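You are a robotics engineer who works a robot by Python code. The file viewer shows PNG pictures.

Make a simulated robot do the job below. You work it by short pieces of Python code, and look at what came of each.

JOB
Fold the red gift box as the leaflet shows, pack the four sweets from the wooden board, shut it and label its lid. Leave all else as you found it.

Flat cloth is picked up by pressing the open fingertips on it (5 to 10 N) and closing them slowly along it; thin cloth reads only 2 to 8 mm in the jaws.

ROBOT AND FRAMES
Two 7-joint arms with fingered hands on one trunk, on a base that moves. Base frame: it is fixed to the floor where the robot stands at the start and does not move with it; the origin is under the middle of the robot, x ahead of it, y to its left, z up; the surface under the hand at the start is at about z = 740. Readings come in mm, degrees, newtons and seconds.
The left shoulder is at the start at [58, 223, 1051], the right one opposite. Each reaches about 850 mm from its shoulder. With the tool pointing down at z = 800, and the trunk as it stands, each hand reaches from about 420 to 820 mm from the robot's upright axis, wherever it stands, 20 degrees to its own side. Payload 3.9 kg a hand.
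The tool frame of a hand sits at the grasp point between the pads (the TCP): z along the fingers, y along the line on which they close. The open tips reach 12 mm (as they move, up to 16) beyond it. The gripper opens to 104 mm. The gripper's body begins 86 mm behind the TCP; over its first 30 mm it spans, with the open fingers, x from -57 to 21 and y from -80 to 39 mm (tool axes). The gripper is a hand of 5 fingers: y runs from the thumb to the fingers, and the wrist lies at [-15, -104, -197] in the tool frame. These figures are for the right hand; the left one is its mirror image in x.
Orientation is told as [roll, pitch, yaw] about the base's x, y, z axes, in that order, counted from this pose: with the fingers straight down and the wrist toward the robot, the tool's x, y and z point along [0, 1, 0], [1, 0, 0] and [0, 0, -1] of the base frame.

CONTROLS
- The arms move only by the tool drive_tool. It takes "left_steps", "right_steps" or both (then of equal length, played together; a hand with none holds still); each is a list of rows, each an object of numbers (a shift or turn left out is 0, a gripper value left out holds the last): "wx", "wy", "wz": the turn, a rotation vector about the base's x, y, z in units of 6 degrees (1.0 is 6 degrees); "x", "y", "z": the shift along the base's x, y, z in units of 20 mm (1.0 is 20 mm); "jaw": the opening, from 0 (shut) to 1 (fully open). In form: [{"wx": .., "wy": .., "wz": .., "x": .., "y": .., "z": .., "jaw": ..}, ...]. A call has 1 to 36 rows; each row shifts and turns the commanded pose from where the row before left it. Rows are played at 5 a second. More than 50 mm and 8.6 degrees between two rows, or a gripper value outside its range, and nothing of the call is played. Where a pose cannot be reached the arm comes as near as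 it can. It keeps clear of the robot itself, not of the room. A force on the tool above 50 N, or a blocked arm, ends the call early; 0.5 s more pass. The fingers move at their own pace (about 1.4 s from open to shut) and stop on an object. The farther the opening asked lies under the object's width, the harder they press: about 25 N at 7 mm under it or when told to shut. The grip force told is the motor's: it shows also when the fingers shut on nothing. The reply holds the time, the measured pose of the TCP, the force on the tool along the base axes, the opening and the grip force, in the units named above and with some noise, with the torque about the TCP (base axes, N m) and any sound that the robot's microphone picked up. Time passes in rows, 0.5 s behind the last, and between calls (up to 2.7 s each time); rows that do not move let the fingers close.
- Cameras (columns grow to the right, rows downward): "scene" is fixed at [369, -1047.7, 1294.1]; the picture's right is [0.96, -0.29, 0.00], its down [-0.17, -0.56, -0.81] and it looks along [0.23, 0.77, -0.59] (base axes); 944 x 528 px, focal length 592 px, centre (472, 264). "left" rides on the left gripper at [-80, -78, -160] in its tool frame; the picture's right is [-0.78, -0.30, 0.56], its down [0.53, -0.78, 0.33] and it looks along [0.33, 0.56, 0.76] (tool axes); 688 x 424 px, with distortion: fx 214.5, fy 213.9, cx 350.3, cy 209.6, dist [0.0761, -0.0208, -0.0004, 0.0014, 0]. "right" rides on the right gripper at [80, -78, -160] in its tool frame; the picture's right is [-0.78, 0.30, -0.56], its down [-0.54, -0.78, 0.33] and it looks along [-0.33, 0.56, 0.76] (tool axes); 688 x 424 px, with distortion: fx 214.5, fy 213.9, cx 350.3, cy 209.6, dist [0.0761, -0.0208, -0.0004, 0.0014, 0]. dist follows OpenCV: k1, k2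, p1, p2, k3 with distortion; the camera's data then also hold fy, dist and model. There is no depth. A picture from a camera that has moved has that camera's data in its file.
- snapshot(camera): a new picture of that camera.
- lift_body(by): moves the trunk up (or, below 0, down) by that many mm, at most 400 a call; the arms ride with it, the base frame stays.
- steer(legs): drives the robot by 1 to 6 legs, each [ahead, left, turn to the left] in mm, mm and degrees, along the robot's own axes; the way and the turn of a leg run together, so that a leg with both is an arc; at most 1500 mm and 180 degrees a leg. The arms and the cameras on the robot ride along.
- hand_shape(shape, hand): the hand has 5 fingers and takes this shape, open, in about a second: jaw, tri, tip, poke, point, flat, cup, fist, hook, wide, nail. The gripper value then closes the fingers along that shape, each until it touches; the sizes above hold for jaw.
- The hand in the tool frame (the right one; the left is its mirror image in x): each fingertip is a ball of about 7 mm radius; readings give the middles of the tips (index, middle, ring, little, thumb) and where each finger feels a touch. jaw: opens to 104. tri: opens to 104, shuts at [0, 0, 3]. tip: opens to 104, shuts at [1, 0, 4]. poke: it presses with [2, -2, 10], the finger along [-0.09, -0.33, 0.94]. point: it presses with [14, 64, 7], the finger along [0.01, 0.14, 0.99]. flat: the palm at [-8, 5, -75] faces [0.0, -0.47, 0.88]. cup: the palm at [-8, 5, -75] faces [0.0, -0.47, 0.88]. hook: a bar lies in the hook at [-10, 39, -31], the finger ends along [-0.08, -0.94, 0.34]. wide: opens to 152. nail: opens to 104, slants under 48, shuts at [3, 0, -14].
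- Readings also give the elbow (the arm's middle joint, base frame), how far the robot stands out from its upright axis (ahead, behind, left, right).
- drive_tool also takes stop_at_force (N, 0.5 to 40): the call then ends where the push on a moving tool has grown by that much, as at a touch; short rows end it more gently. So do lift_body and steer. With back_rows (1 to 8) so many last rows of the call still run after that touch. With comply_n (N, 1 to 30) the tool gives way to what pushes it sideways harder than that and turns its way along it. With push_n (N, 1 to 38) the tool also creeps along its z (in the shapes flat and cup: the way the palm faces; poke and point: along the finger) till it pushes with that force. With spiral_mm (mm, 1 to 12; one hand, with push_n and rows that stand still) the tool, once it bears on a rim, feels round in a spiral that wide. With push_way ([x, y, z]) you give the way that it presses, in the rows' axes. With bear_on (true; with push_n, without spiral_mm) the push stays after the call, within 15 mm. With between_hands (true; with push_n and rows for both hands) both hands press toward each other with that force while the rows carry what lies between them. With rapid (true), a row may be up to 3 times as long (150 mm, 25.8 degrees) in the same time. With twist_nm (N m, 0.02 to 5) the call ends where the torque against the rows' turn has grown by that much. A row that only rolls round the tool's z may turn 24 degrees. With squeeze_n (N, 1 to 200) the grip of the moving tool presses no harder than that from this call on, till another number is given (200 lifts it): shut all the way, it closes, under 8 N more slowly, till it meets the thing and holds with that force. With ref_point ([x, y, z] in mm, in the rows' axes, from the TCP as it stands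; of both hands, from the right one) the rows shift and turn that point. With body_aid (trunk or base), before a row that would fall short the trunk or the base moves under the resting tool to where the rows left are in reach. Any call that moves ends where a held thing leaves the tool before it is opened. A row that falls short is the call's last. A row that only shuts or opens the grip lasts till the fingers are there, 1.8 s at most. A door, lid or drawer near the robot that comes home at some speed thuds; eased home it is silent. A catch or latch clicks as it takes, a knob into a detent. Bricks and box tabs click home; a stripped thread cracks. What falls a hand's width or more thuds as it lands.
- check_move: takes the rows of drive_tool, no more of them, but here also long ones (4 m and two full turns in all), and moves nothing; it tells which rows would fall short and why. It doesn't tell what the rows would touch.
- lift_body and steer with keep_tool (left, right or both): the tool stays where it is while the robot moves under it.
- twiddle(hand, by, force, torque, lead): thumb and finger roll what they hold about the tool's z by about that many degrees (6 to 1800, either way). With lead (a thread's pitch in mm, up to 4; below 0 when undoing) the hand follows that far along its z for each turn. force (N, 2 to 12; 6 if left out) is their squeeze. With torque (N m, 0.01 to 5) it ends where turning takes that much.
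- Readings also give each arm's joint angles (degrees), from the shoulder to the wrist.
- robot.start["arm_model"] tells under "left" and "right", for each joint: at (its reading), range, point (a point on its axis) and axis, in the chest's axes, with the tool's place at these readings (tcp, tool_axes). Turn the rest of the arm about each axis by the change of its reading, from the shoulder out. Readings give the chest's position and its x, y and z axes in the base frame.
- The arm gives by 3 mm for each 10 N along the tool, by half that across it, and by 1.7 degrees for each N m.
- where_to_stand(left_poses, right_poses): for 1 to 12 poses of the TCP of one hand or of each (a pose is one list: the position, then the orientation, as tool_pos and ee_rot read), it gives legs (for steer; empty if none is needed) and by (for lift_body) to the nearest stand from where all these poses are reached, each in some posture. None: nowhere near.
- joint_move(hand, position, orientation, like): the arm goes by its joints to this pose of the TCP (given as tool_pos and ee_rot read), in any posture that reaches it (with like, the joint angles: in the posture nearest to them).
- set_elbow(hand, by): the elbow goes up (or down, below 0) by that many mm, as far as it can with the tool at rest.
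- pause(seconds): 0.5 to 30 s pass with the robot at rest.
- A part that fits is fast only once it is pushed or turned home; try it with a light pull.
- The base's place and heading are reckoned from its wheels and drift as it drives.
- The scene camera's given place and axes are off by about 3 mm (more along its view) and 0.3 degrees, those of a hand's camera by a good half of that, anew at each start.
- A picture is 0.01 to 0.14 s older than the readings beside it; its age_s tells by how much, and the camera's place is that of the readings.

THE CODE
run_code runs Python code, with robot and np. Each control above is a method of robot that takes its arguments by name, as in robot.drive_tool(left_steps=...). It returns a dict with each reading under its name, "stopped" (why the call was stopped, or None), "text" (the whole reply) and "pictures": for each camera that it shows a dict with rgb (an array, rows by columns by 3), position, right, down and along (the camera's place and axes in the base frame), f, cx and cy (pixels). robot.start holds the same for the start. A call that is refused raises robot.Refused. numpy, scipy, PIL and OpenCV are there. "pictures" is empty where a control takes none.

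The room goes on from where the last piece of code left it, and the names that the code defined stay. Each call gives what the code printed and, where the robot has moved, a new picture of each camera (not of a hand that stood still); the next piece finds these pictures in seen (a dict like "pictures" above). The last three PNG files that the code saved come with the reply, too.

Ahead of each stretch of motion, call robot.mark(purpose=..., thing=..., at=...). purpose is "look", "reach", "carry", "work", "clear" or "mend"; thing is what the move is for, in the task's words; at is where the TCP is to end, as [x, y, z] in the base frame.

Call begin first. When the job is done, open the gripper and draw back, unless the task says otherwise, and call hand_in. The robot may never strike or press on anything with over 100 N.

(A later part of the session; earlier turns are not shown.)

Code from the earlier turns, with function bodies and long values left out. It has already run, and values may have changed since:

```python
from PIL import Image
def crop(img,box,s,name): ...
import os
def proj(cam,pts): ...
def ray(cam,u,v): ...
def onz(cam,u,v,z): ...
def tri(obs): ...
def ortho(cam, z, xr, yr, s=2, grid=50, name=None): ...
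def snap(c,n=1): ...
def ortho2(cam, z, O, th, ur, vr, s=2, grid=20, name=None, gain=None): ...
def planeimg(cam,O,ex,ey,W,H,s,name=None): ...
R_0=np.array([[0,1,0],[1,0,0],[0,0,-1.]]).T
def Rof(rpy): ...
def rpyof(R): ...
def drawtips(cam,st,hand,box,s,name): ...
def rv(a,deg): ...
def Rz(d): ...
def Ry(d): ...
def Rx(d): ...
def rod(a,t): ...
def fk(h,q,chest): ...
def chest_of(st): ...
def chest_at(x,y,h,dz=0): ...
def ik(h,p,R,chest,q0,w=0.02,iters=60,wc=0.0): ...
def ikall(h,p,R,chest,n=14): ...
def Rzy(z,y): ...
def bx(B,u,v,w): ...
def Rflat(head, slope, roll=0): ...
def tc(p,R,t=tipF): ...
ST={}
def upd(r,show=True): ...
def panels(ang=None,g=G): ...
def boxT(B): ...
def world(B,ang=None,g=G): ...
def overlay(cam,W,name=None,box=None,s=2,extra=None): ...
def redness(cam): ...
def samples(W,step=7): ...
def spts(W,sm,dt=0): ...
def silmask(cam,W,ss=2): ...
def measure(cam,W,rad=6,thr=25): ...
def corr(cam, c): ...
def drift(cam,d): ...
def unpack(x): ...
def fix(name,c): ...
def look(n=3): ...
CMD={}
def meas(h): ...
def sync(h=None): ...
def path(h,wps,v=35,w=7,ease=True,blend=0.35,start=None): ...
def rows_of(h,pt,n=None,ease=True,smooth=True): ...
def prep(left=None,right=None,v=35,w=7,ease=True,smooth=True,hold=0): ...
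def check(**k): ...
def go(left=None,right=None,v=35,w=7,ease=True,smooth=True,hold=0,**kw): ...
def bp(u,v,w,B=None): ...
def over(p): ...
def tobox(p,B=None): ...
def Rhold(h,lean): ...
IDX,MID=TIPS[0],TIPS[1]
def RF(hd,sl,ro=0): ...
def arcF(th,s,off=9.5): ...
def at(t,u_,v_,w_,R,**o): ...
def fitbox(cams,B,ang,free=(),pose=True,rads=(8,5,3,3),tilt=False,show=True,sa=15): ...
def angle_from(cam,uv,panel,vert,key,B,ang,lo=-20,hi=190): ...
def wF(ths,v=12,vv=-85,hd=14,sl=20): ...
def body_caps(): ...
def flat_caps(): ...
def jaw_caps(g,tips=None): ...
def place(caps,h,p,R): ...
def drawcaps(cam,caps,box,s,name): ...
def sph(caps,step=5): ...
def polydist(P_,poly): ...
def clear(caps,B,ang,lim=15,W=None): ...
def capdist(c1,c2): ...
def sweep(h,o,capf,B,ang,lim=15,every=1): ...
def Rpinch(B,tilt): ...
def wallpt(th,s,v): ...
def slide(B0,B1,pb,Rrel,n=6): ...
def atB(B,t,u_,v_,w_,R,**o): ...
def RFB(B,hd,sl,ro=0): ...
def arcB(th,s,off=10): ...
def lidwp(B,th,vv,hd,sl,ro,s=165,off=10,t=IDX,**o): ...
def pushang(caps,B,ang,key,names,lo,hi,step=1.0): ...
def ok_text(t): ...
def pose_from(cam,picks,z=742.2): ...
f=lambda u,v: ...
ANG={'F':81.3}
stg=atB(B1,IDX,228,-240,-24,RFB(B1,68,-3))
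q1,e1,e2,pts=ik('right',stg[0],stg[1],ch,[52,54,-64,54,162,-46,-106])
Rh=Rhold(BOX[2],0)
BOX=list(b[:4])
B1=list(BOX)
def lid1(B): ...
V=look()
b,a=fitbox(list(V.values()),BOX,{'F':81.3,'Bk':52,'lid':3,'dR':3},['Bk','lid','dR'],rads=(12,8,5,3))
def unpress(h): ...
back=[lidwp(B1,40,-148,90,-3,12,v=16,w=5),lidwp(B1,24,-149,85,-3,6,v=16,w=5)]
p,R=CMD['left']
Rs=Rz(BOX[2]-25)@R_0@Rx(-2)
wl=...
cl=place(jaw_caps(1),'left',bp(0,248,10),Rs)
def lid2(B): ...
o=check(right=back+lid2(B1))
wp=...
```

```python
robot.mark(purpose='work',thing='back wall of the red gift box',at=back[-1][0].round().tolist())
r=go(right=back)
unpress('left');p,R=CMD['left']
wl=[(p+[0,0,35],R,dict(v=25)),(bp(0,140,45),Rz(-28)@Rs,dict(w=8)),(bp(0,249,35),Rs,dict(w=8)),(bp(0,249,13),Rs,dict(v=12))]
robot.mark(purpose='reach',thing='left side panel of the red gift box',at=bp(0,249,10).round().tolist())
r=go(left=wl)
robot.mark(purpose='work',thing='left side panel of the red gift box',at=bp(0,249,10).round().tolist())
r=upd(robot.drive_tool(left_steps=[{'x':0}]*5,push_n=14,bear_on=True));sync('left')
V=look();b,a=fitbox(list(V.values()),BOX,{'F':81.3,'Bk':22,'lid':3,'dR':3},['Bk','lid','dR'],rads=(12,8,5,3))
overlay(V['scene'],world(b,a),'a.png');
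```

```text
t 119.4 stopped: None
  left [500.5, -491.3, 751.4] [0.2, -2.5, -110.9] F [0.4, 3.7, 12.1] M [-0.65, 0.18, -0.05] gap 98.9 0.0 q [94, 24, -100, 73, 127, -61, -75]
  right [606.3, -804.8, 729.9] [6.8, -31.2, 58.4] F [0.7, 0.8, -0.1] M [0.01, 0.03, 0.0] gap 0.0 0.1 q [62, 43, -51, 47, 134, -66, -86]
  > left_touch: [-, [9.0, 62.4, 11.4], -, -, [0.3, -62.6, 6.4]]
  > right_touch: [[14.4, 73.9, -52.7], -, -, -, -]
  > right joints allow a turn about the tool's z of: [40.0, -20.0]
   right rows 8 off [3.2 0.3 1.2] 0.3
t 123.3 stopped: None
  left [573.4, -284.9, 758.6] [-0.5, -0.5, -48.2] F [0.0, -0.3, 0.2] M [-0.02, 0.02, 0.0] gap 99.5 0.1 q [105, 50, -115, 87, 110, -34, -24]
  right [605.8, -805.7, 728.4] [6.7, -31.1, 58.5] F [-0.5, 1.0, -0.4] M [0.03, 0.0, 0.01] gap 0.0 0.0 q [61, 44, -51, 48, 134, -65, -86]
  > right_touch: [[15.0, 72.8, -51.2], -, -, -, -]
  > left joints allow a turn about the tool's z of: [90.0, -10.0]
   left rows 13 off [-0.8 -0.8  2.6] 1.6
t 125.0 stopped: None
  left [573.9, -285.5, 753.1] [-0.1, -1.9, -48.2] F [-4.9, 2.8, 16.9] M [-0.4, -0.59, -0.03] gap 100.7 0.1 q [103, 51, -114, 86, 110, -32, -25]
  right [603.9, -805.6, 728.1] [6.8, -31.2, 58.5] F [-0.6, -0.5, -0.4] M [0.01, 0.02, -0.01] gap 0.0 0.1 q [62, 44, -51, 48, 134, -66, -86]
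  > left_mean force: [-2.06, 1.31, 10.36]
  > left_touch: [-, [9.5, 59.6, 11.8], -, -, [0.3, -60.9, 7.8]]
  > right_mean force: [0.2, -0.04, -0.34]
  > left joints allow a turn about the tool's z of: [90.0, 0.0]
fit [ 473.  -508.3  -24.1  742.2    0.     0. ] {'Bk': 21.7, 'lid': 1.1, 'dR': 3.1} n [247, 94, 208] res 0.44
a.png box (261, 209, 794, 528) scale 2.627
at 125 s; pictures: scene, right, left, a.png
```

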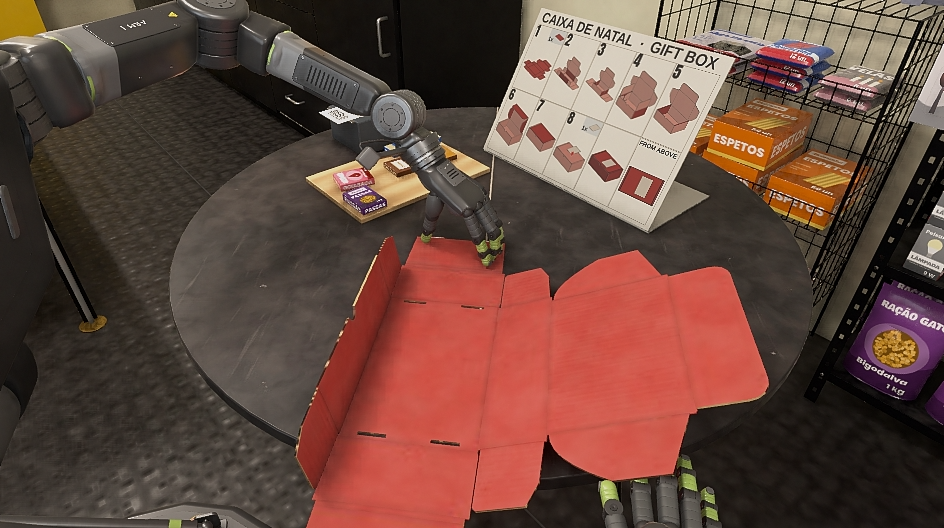

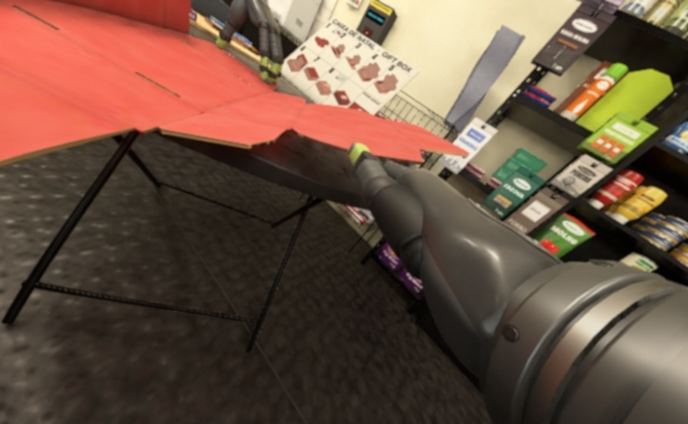

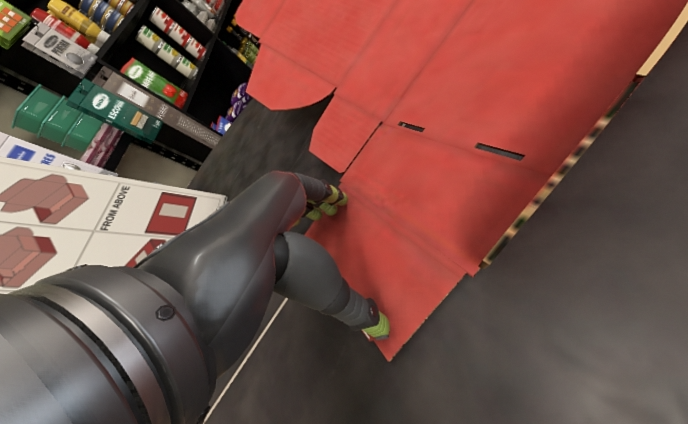

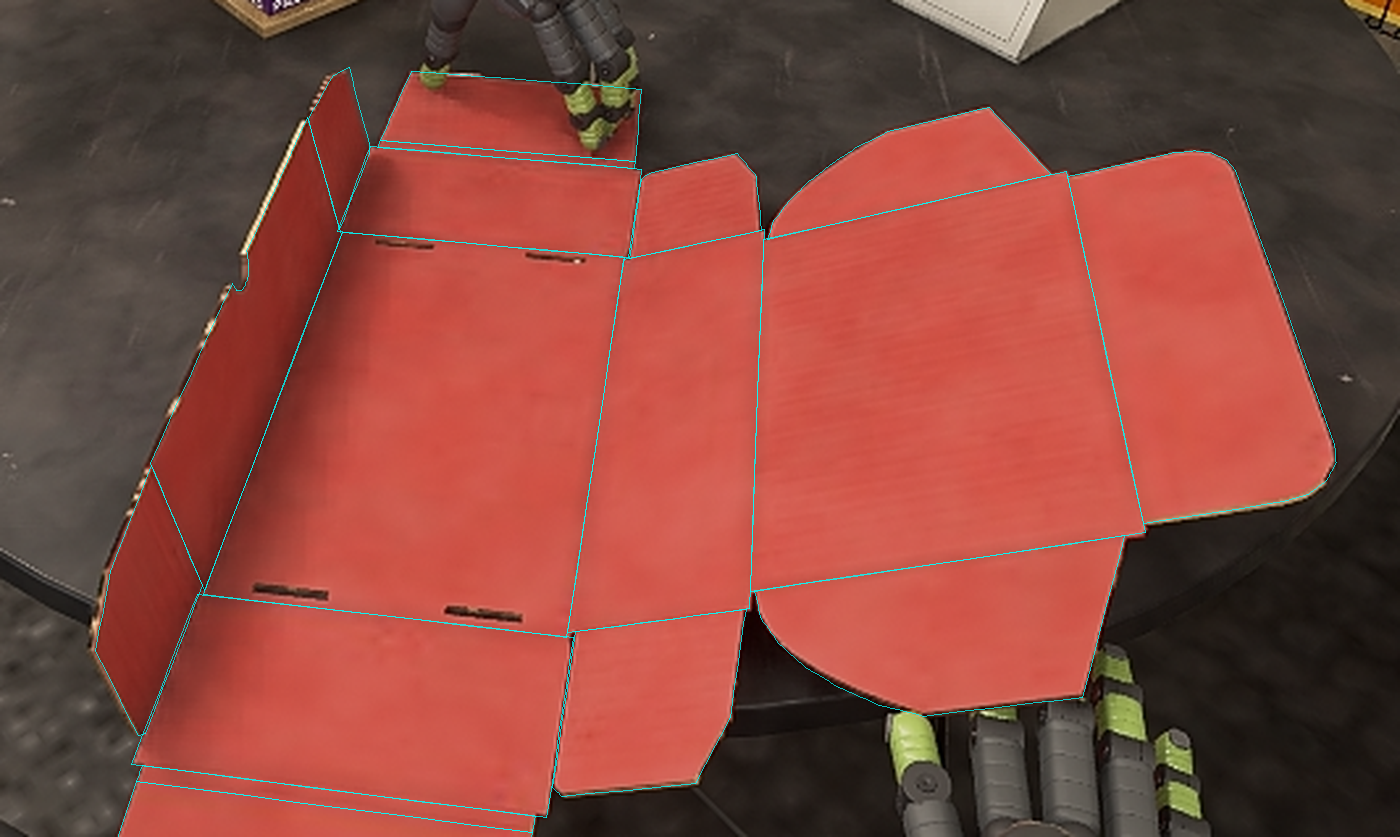

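```python
BOX=list(b[:4]);B1=list(BOX)
wp=lid2(B1)[:-1]
robot.mark(purpose='work',thing='back wall of the red gift box',at=lid2(B1)[-1][0].round().tolist())
r=go(right=wp,hold=1)
V=look();b,a=fitbox(list(V.values()),BOX,{'F':81.3,'Bk':120,'lid':8},['Bk','lid'],rads=(12,8,5,3))
overlay(V['scene'],world(b,a),'a.png');
```

```text
t 130.4 stopped: None
  left [575.3, -286.5, 751.2] [0.0, -1.7, -48.2] F [-0.1, 1.0, 13.7] M [-0.26, -0.34, 0.03] gap 92.8 0.1 q [103, 50, -114, 85, 110, -32, -25]
  right [373.1, -652.5, 833.1] [48.8, -17.3, 58.9] F [0.0, -1.1, 0.0] M [0.04, 0.03, 0.0] gap 0.0 0.0 q [58, 60, -60, 100, 140, -63, -34]
  > left_touch: [-, [9.7, 61.8, 11.9], -, -, [-2.6, -64.2, 8.1]]
  > right joints allow a turn about the tool's z of: [220.0, -120.0]
   right rows 24 off [ 1.  -1.1  0.3] 0.2
fit [ 472.2 -509.3  -24.3  742.2    0.     0. ] {'Bk': 134.6, 'lid': -15.3} n [62, 54, 53] res 0.64
a.png box (259, 120, 530, 528) scale 2.696
at 133 s; pictures: scene, right, left, a.png
```

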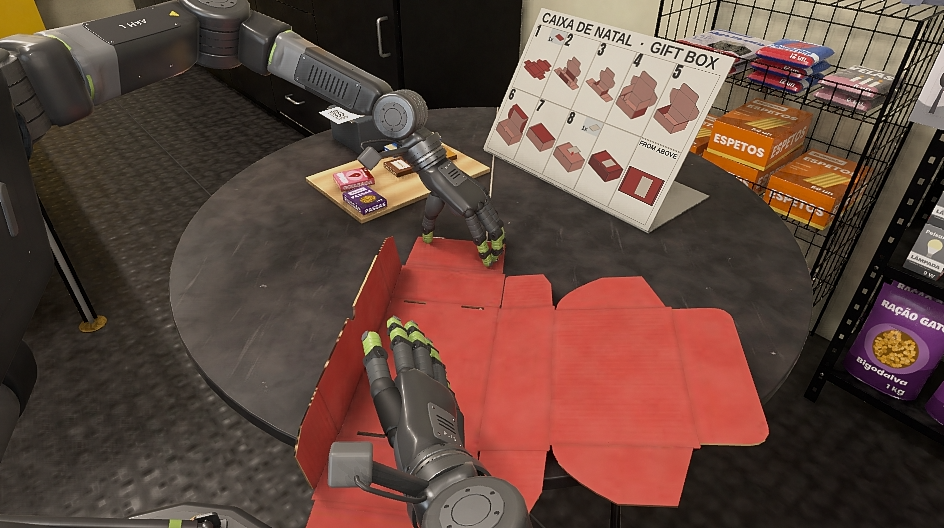

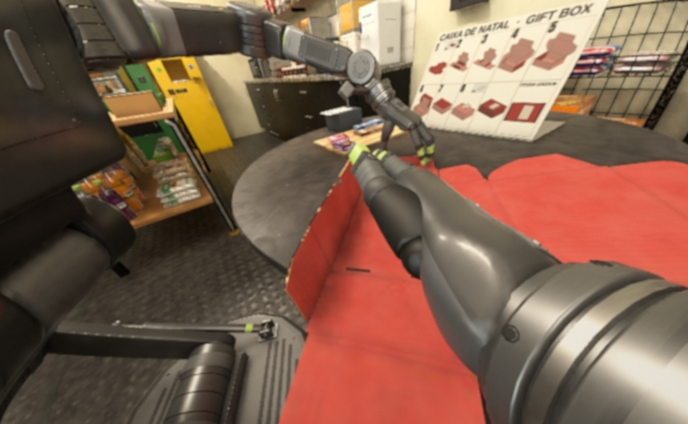

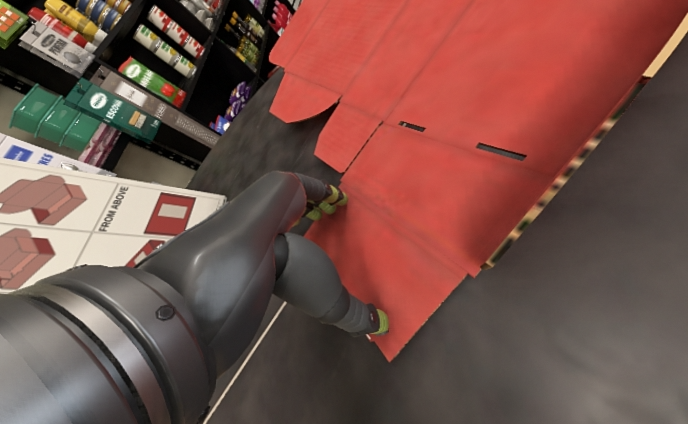

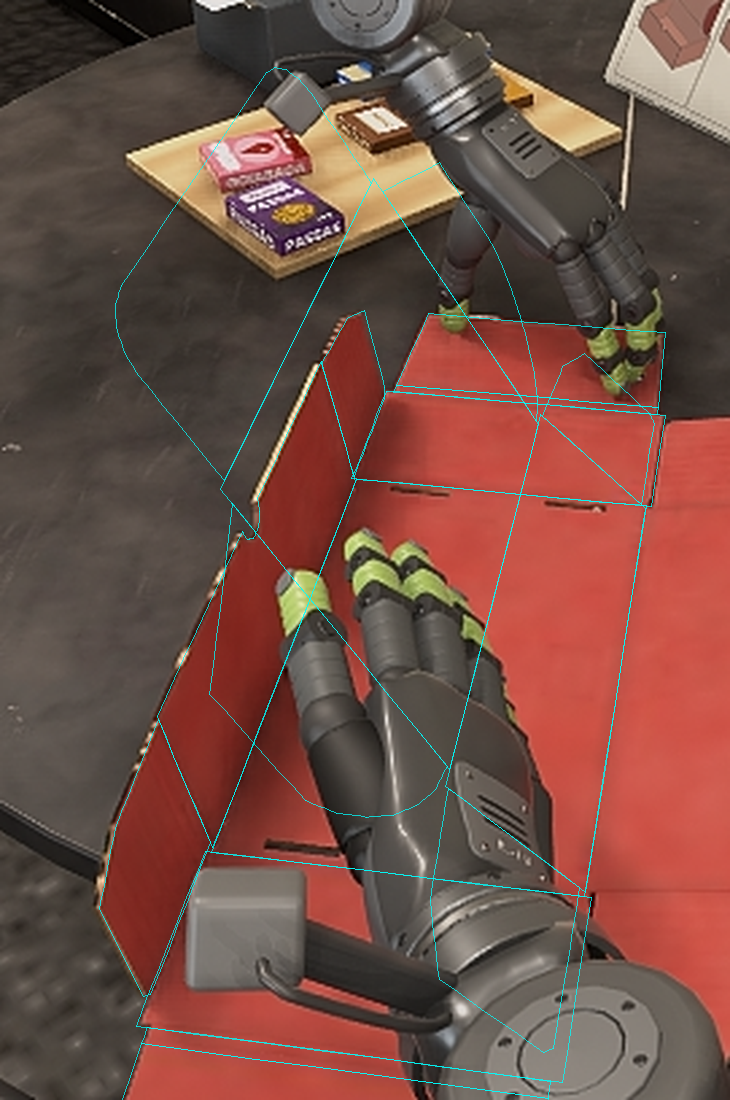

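```python
b,a=fitbox(list(V.values()),[472.2,-509.3,-24.3,742.2],{'F':81.3,'Bk':11,'lid':0},['Bk','lid','dR','dL','tuck','oR','iR','eBR'],rads=(12,8,5,3))
overlay(V['scene'],world(b,a),'a.png');overlay(V['right'],world(b,a),'b.png',box=(200,100,688,424),s=2.8)
```

```text
fit [ 472.1 -509.2  -24.4  742.2    0.     0. ] {'Bk': 11.5, 'lid': -2.7, 'dR': 1.3, 'dL': -0.6, 'tuck': -0.9, 'oR': -1.8, 'iR': 1.0, 'eBR': -3.4} n [239, 104, 125] res 0.37
a.png box (260, 210, 794, 528) scale 2.622
b.png box (200, 100, 688, 424) scale 2.8
at 133 s; pictures: a.png, b.png
```

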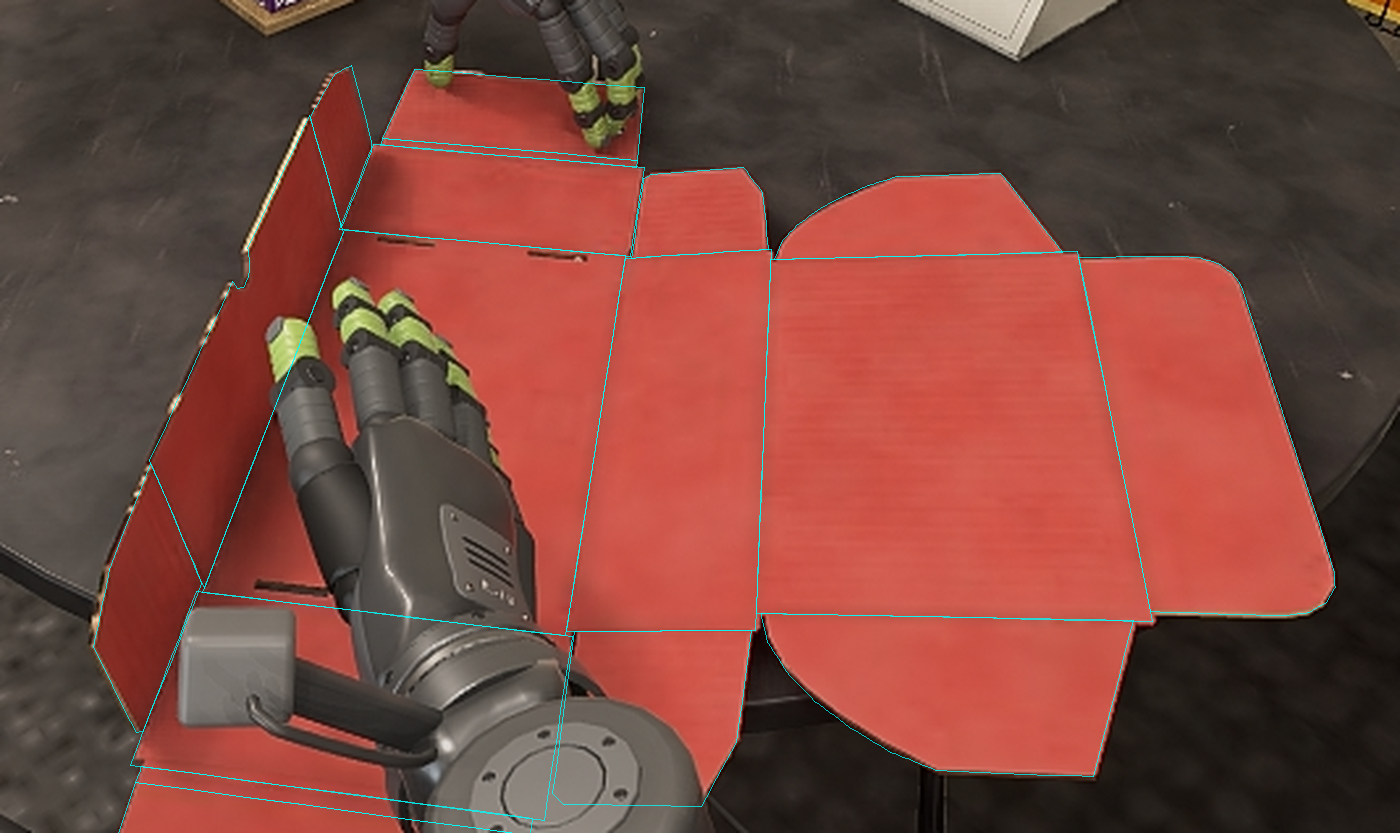

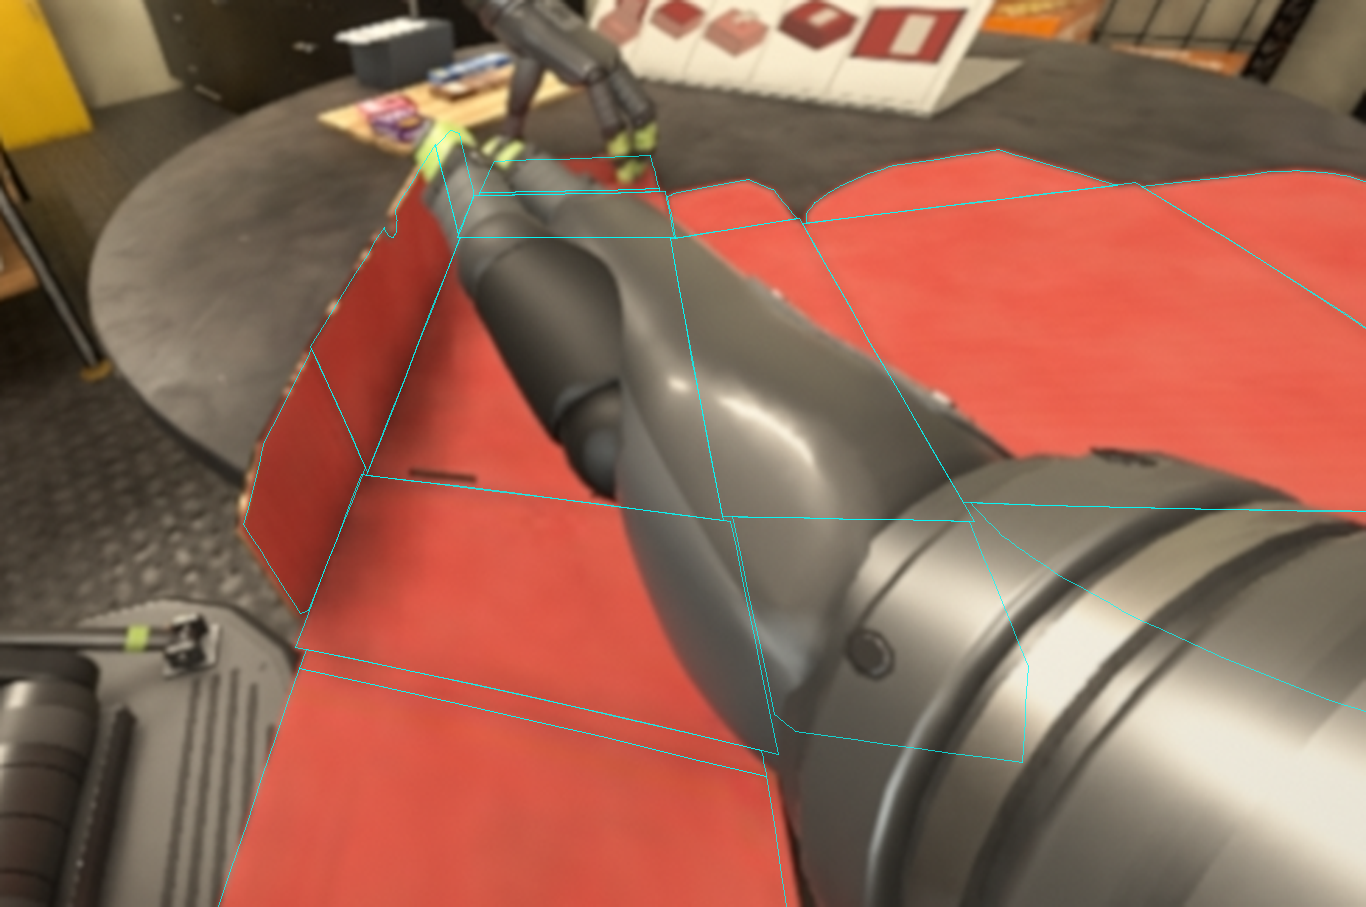

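```python
BOX=list(b[:4]);B1=list(BOX);ANG={'F':81.3,'Bk':11.5,'lid':-2.5}
def lidA(B): return [lidwp(B,14,-146,80,-3,2,v=14,w=4),lidwp(B,26,-142,85,-3,6,v=14,w=4),lidwp(B,42,-142,90,-3,12,v=18,w=5),lidwp(B,60,-142,94,-2,22,v=18,w=6),lidwp(B,80,-140,98,-2,42,v=16,w=6),lidwp(B,93,-132,101,0,58,s=168,v=16,w=6),lidwp(B,104,-120,103,0,60,s=170,v=14)]
wr=[atB(B1,IDX,10,-215,130,RFB(B1,95,0,30)),atB(B1,IDX,150,-235,85,RFB(B1,82,-2,8),w=8),atB(B1,IDX,232,-215,14,RFB(B1,74,-3,0)),atB(B1,IDX,240,-160,10,RFB(B1,75,-3,0),v=20)]
unpress('left');p,R=CMD['left'];Rh=Rhold(BOX[2],14)
wl=[(p+[0,0,38],R,dict(v=25)),(bp(-10,150,48),Rz(32)@Rhold(BOX[2],5),dict(w=8)),(bp(-25,25,38),Rh,dict(w=8)),(bp(-25,25,13),Rh,dict(v=12))]
o=check(left=wl,right=wr);sweep('right',o,lambda g:flat_caps(),BOX,ANG,20,1);sweep('left',o,jaw_caps,BOX,ANG,15,2)
print(min(capdist(place(flat_caps(),'right',o['right'][1][i],o['right'][2][i].as_matrix()),place(jaw_caps(1),'left',o['left'][1][i],o['left'][2][i].as_matrix())) for i in range(len(o['left'][1]))))
cl=place(jaw_caps(1),'left',bp(-25,25,10),Rh)
for th in(90,95,100,105): print(th,clear(cl,BOX,{'F':81,'Bk':th,'lid':9},30))
for wp in lidA(B1):
    cp=place(flat_caps(),'right',wp[0],wp[1]);pa=pushang(cp,B1,{'F':81,'lid':9,'dR':5},'Bk',['Bk','lid','dR','eBR','tuck'],-15,150);print(pa)
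o=prep(right=wr+[w[:2] for w in lidA(B1)],v=45,w=8);print(robot.check_move(right_steps=o['right'][0][:36])['text'])
```

```text
16 rows: every row is in reach
left fingertips at the last pose, as now bent (base frame): [[428.0, -525.0, 752.0], [443.0, -532.0, 755.0], [456.0, -539.0, 763.0], [468.0, -540.0, 785.0], [481.0, -421.0, 755.0]]
right fingertips at the last pose, as now bent (base frame): [[627.0, -754.0, 754.0], [653.0, -760.0, 755.0], [663.0, -781.0, 754.0], [663.0, -815.0, 749.0], [577.0, -771.0, 752.0]]
0 [-32, -171, 90] {}
1 [-28, -190, 86] {}
2 [-22, -218, 80] {}
3 [-15, -249, 74] {}
4 [-5, -276, 67] {}
5 [17, -290, 58] {}
6 [47, -295, 48] {}
7 [77, -298, 37] {}
8 [108, -301, 27] {}
9 [138, -303, 14] {}
10 [164, -299, -4] {}
11 [188, -294, -24] {}
12 [210, -287, -44] {'dR': (20, 'M')}
13 [224, -274, -55] {'dR': (13, 'M')}
14 [229, -257, -58] {'dR': (7, 'I')}
15 [232, -241, -60] {'dR': (6, 'I')}
16 [234, -230, -60] {'dR': (5, 'I')}
0 [2, 245, 1] {'oL': (3, 'I'), 'sL': (-4, 'I'), 'iL': (-10, 'I'), 'table': (-9, 'T')}
2 [2, 243, 29] {}
4 [-2, 217, 41] {}
6 [-6, 181, 45] {}
8 [-11, 143, 47] {}
10 [-17, 95, 44] {}
12 [-22, 47, 40] {}
14 [-25, 25, 27] {'floor': (15, 'T')}
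16 [-25, 25, 13] {'floor': (0, 'T'), 'table': (3, 'T')}
(236, 'T', 'L')
90 {'floor': (-3, 'T'), 'F': (23, 'palm'), 'oL': (28, 'T'), 'table': (0, 'T')}
95 {'floor': (-3, 'T'), 'F': (23, 'palm'), 'oL': (28, 'T'), 'table': (0, 'T')}
100 {'floor': (-3, 'T'), 'F': (23, 'palm'), 'lid': (20, 'wrist'), 'dL': (19, 'wrist'), 'tuck': (21, 'wrist'), 'oL': (28, 'T'), 'table': (0, 'T')}
105 {'floor': (-3, 'T'), 'F': (23, 'palm'), 'lid': (1, 'wrist'), 'dL': (1, 'wrist'), 'tuck': (2, 'wrist'), 'oL': (28, 'T'), 'table': (0, 'T')}
(np.float64(8.0), 'dR', 'I', [235, -182, 32])
(np.float64(25.0), 'dR', 'T', [200, -185, 64])
(np.float64(43.0), 'dR', 'T', [181, -188, 106])
(np.float64(60.0), 'dR', 'T', [148, -189, 147])
(np.float64(77.0), 'dR', 'T', [104, -188, 177])
(np.float64(87.0), 'dR', 'I', [80, -132, 167])
(np.float64(98.0), 'lid', 'M', [56, -106, 146])
every row is in reach
right fingertips at the last pose, as now bent (base frame): [[468.0, -638.0, 909.0], [483.0, -629.0, 890.0], [491.0, -641.0, 870.0], [493.0, -668.0, 850.0], [447.0, -679.0, 934.0]]
at 137 s; pictures: scene
```

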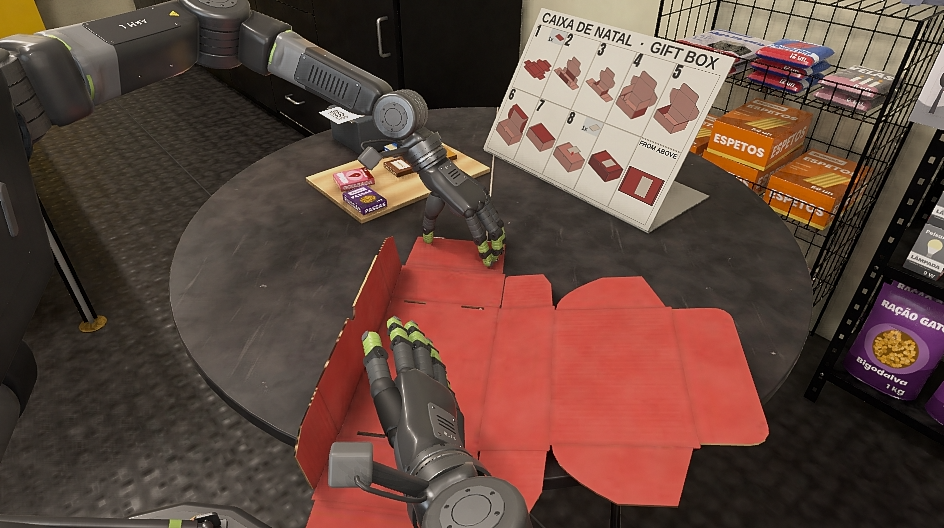

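```python
def lidA(B): return [lidwp(B,14,-150,80,-3,2,v=14,w=4),lidwp(B,26,-147,85,-3,6,v=14,w=4),lidwp(B,42,-147,90,-3,12,v=18,w=5),lidwp(B,60,-147,94,-2,22,v=18,w=6),lidwp(B,80,-146,98,-2,42,v=16,w=6),lidwp(B,93,-134,101,0,58,s=168,v=16,w=6),lidwp(B,104,-120,103,0,60,s=170,v=14)]
wr=[atB(B1,IDX,10,-215,130,RFB(B1,95,0,30)),atB(B1,IDX,150,-235,85,RFB(B1,82,-2,8),w=8),atB(B1,IDX,232,-218,8,RFB(B1,74,-3,0)),atB(B1,IDX,240,-158,6,RFB(B1,75,-3,0),v=20)]
robot.mark(purpose='mend',thing='lid of the red gift box',at=wr[-1][0].round().tolist())
r=go(left=wl,right=wr)
robot.mark(purpose='work',thing='floor of the red gift box',at=bp(-25,25,10).round().tolist())
r=upd(robot.drive_tool(left_steps=[{'x':0}]*4,push_n=12,push_way=[0,0,-1],bear_on=True));sync('left')
V=look();b,a=fitbox(list(V.values()),BOX,ANG,['Bk']);BOX=list(b[:4]);B1=list(BOX)
wp=lidA(B1)
robot.mark(purpose='work',thing='back wall of the red gift box',at=wp[-1][0].round().tolist())
r=go(right=wp,hold=2)
V=look();b,a=fitbox(list(V.values()),BOX,{'F':81.3,'Bk':97,'lid':9},['Bk','lid'],rads=(12,8,5,3))
overlay(V['scene'],world(b,a),'a.png');
```

```text
t 141.4 stopped: None
  left [455.7, -474.0, 757.0] [13.5, -0.1, -114.5] F [-0.3, 0.0, 1.1] M [-0.07, 0.02, -0.02] gap 96.0 0.1 q [96, 36, -103, 98, 115, -45, -71]
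  right [592.1, -813.4, 679.6] [0.0, -31.5, 50.3] F [-0.3, 0.3, -0.5] M [0.05, 0.0, 0.03] gap 96.0 0.1 q [47, 48, -45, 62, 134, -45, -88]
  > left_touch: [[-8.0, 58.5, 9.3], -, -, -, -]
  > left joints allow a turn about the tool's z of: [140.0, -20.0]
  > right joints allow a turn about the tool's z of: [40.0, -50.0]
   left rows 16 off [-4.   2.1  1. ] 1.2
   right rows 16 off [ 0.7 -0.1  0.9] 0.5
t 142.4 stopped: None
  left [455.8, -474.8, 753.3] [13.6, -1.2, -114.3] F [-0.4, 3.1, 11.3] M [-0.46, 0.28, -0.12] gap 100.8 0.1 q [95, 36, -102, 97, 116, -45, -73]
  right [591.9, -813.0, 679.6] [-0.1, -31.5, 50.4] F [-0.1, -0.6, 0.0] M [0.07, -0.03, 0.01] gap 96.0 0.1 q [47, 48, -45, 62, 134, -45, -88]
  > left_mean force: [-0.39, 1.81, 8.07]
  > left_touch: [[-8.3, 55.0, 10.9], -, -, -, -]
  > right_mean force: [0.35, -0.1, 0.7]
  > left joints allow a turn about the tool's z of: [150.0, -20.0]
fit [ 472.5 -509.   -22.9  742.2    0.     0. ] {'Bk': 3.0} n [207, 151, 190] res 0.79
t 147.7 stopped: None
  left [458.1, -474.0, 754.5] [13.8, -1.2, -114.3] F [1.7, 4.4, 9.7] M [-0.45, 0.28, -0.04] gap 100.1 0.1 q [95, 36, -102, 97, 116, -45, -73]
  right [406.5, -700.0, 865.5] [63.1, -13.8, 54.8] F [0.5, 0.4, -0.1] M [0.0, 0.0, 0.02] gap 96.0 0.1 q [62, 57, -59, 84, 149, -79, -29]
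  > left_mean force: [1.13, 4.39, 11.17]
  > left_touch: [[-9.7, 56.9, 10.5], -, -, -, -]
  > right_mean force: [0.08, -0.07, 0.15]
  > right joints allow a turn about the tool's z of: [180.0, -60.0]
   right rows 24 off [0.7 0.4 0.2] 0.5
fit [ 472.  -512.8  -22.8  742.2    0.     0. ] {'Bk': 100.6, 'lid': 0.2} n [64, 145, 80] res 1.16
a.png box (267, 88, 527, 528) scale 2.5
at 148 s; pictures: scene, right, left, a.png
```

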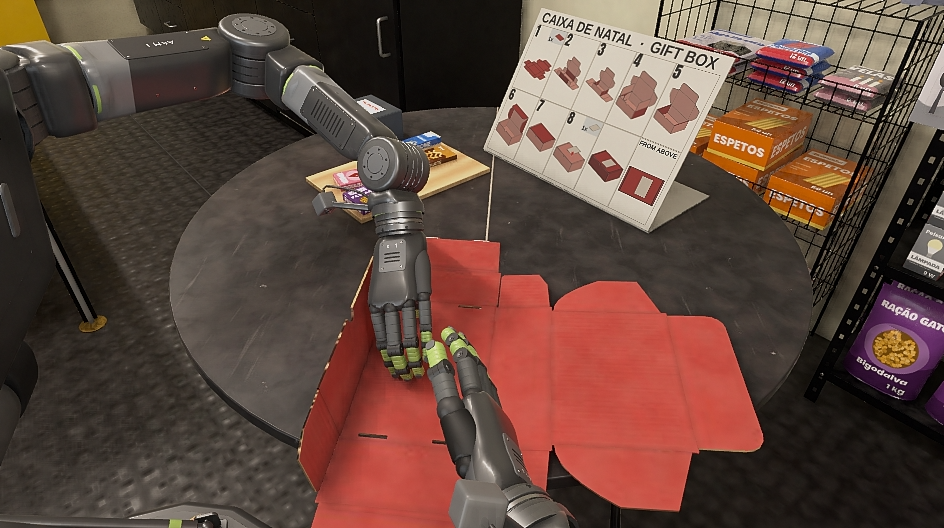

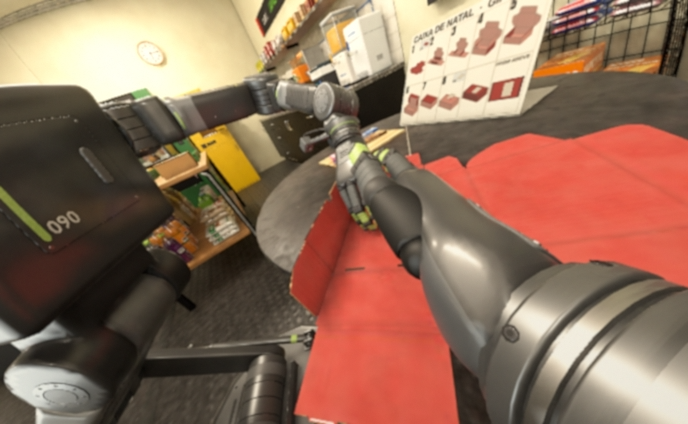

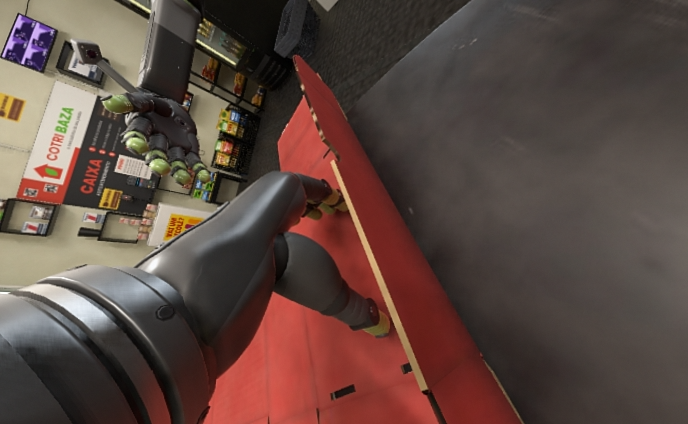

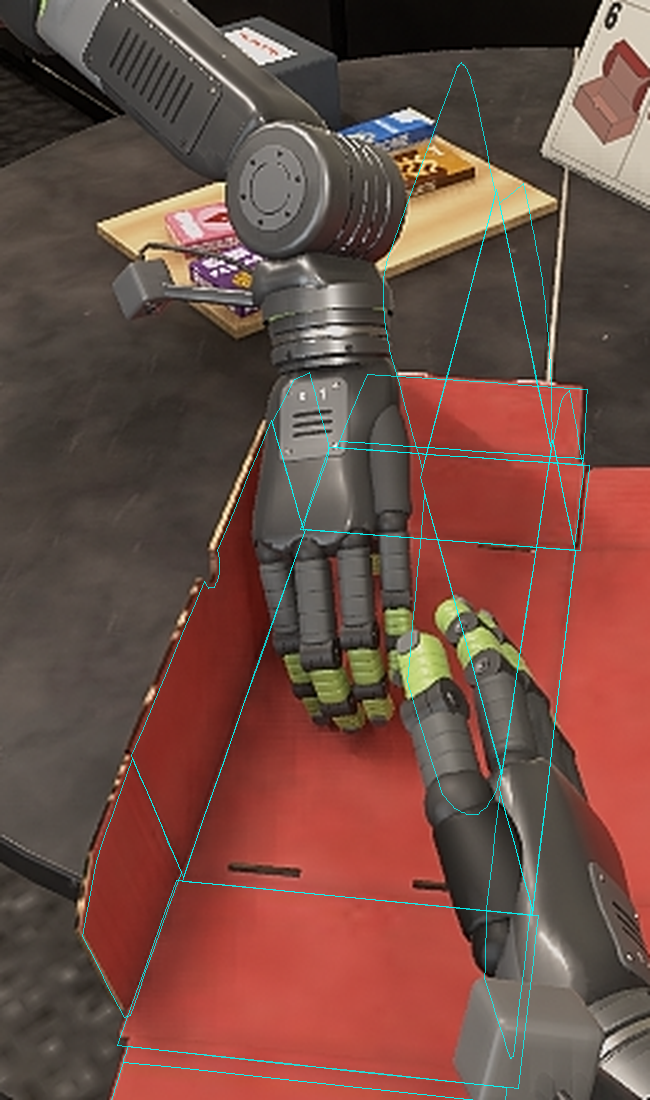

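```python
for Bk in(2,8,12): b,a=fitbox(list(V.values()),[472.5,-509,-22.9,742.2],{'F':81.3,'Bk':Bk,'lid':-2},['Bk','lid','dR'],rads=(8,5,3))
overlay(V['scene'],world(b,a),'a.png');overlay(V['right'],world(b,a),'b.png',box=(200,100,688,424),s=2.8)
print(sorted(os.listdir('pics'))[-12:])
```

```text
fit [ 471.4 -510.   -22.6  742.2    0.     0. ] {'Bk': 7.4, 'lid': -3.8, 'dR': -0.3} n [207, 146, 140] res 0.59
fit [ 471.4 -510.   -22.6  742.2    0.     0. ] {'Bk': 7.4, 'lid': -3.8, 'dR': -0.3} n [206, 146, 141] res 0.59
fit [ 471.4 -510.   -22.6  742.2    0.     0. ] {'Bk': 7.4, 'lid': -3.8, 'dR': -0.4} n [207, 147, 139] res 0.6
a.png box (267, 211, 789, 528) scale 2.682
b.png box (200, 100, 688, 424) scale 2.8
['355_right.json', '355_right.png', '356_right.json', '356_right.png', '357_right.json', '357_right.png', '358_left.json', '358_left.png', '358_right.json', '358_right.png', '358_scene.json', '358_scene.png']
at 148 s; pictures: a.png, b.png
```

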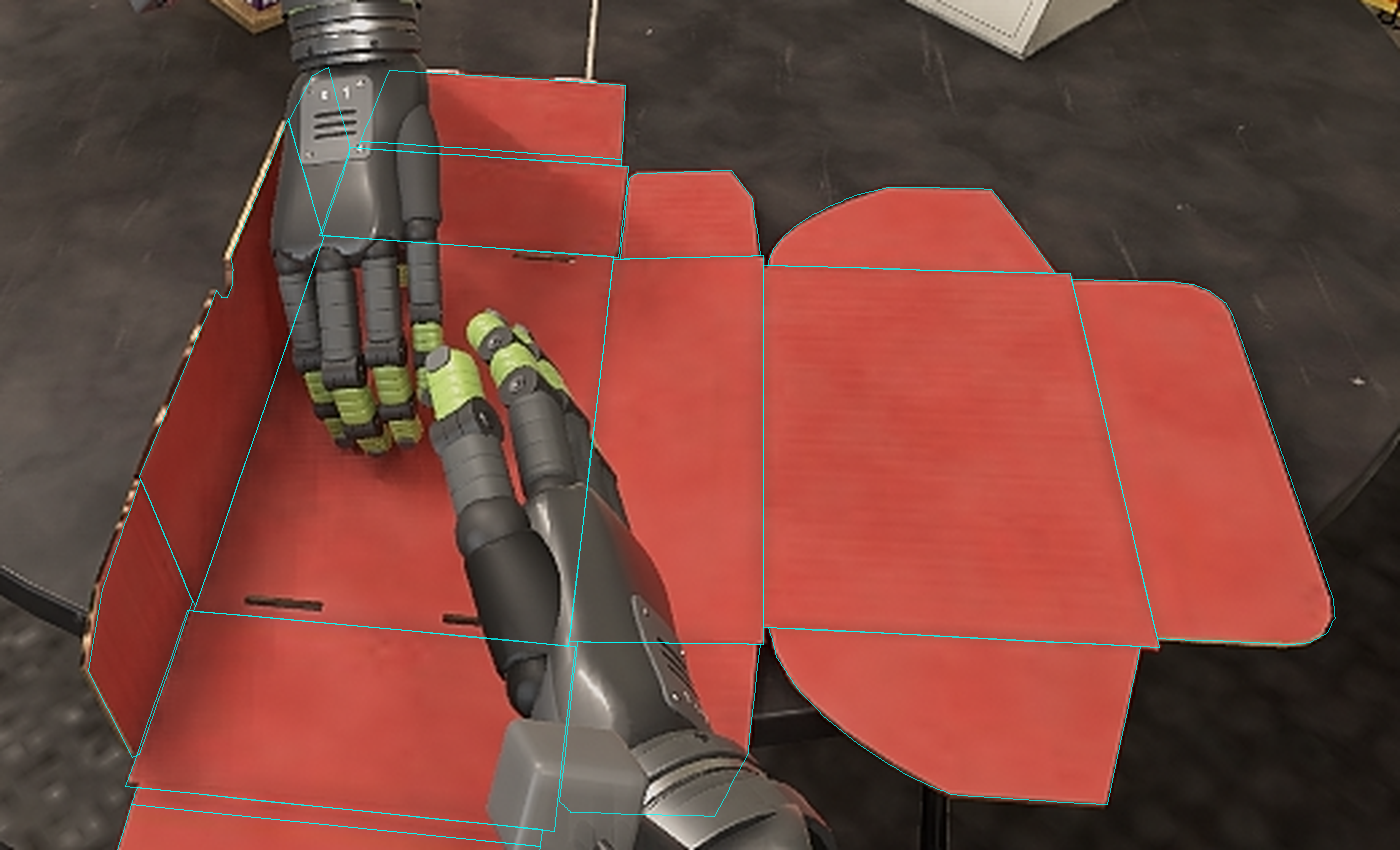

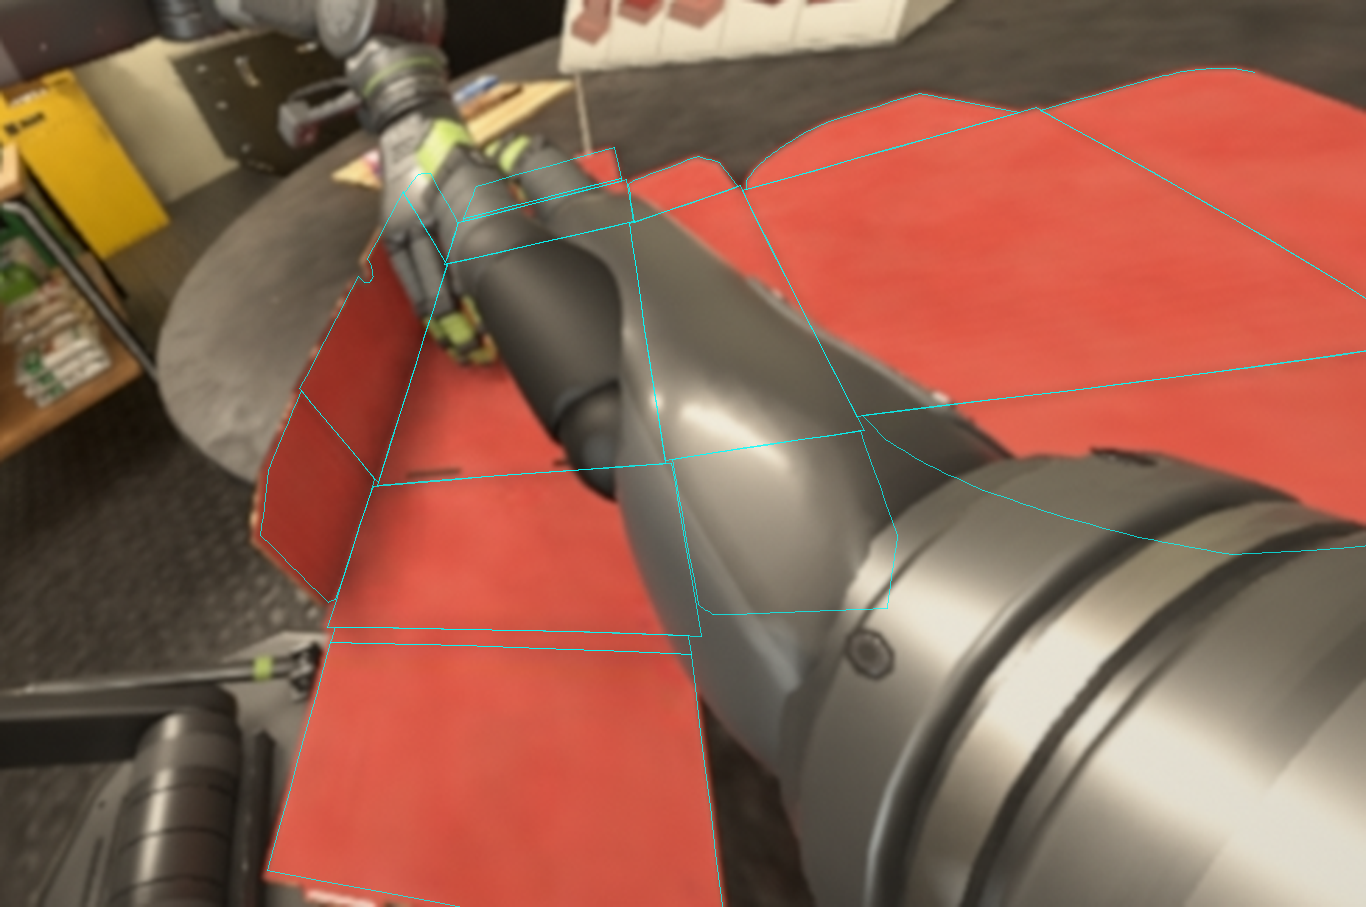

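```python
fs=sorted([f for f in os.listdir('pics') if f.endswith('.png')],key=lambda f:int(f.split('_')[0]) if f[0].isdigit() else -1);print(fs[-45:])
sc=[f for f in fs if 'scene' in f][-10:]
ims=[Image.open('pics/'+f).crop((480,330,800,528)).resize((640,396)) for f in sc[1:]]
im=Image.new('RGB',(1920,1188))
for i,q in enumerate(ims): im.paste(q,(640*(i%3),396*(i//3)))
im.save('a.png')
```

```text
['316_left.png', '317_left.png', '318_left.png', '319_right.png', '320_right.png', '321_right.png', '322_right.png', '322_left.png', '322_scene.png', '324_scene.png', '325_scene.png', '326_scene.png', '327_left.png', '328_left.png', '329_left.png', '330_right.png', '331_right.png', '332_right.png', '333_left.png', '333_right.png', '333_scene.png', '336_scene.png', '336_left.png', '336_right.png', '339_scene.png', '340_scene.png', '341_scene.png', '342_left.png', '343_left.png', '344_left.png', '345_right.png', '346_right.png', '347_right.png', '349_scene.png', '350_scene.png', '351_scene.png', '352_left.png', '353_left.png', '354_left.png', '355_right.png', '356_right.png', '357_right.png', '358_right.png', '358_scene.png', '358_left.png']
at 148 s; pictures: a.png
```

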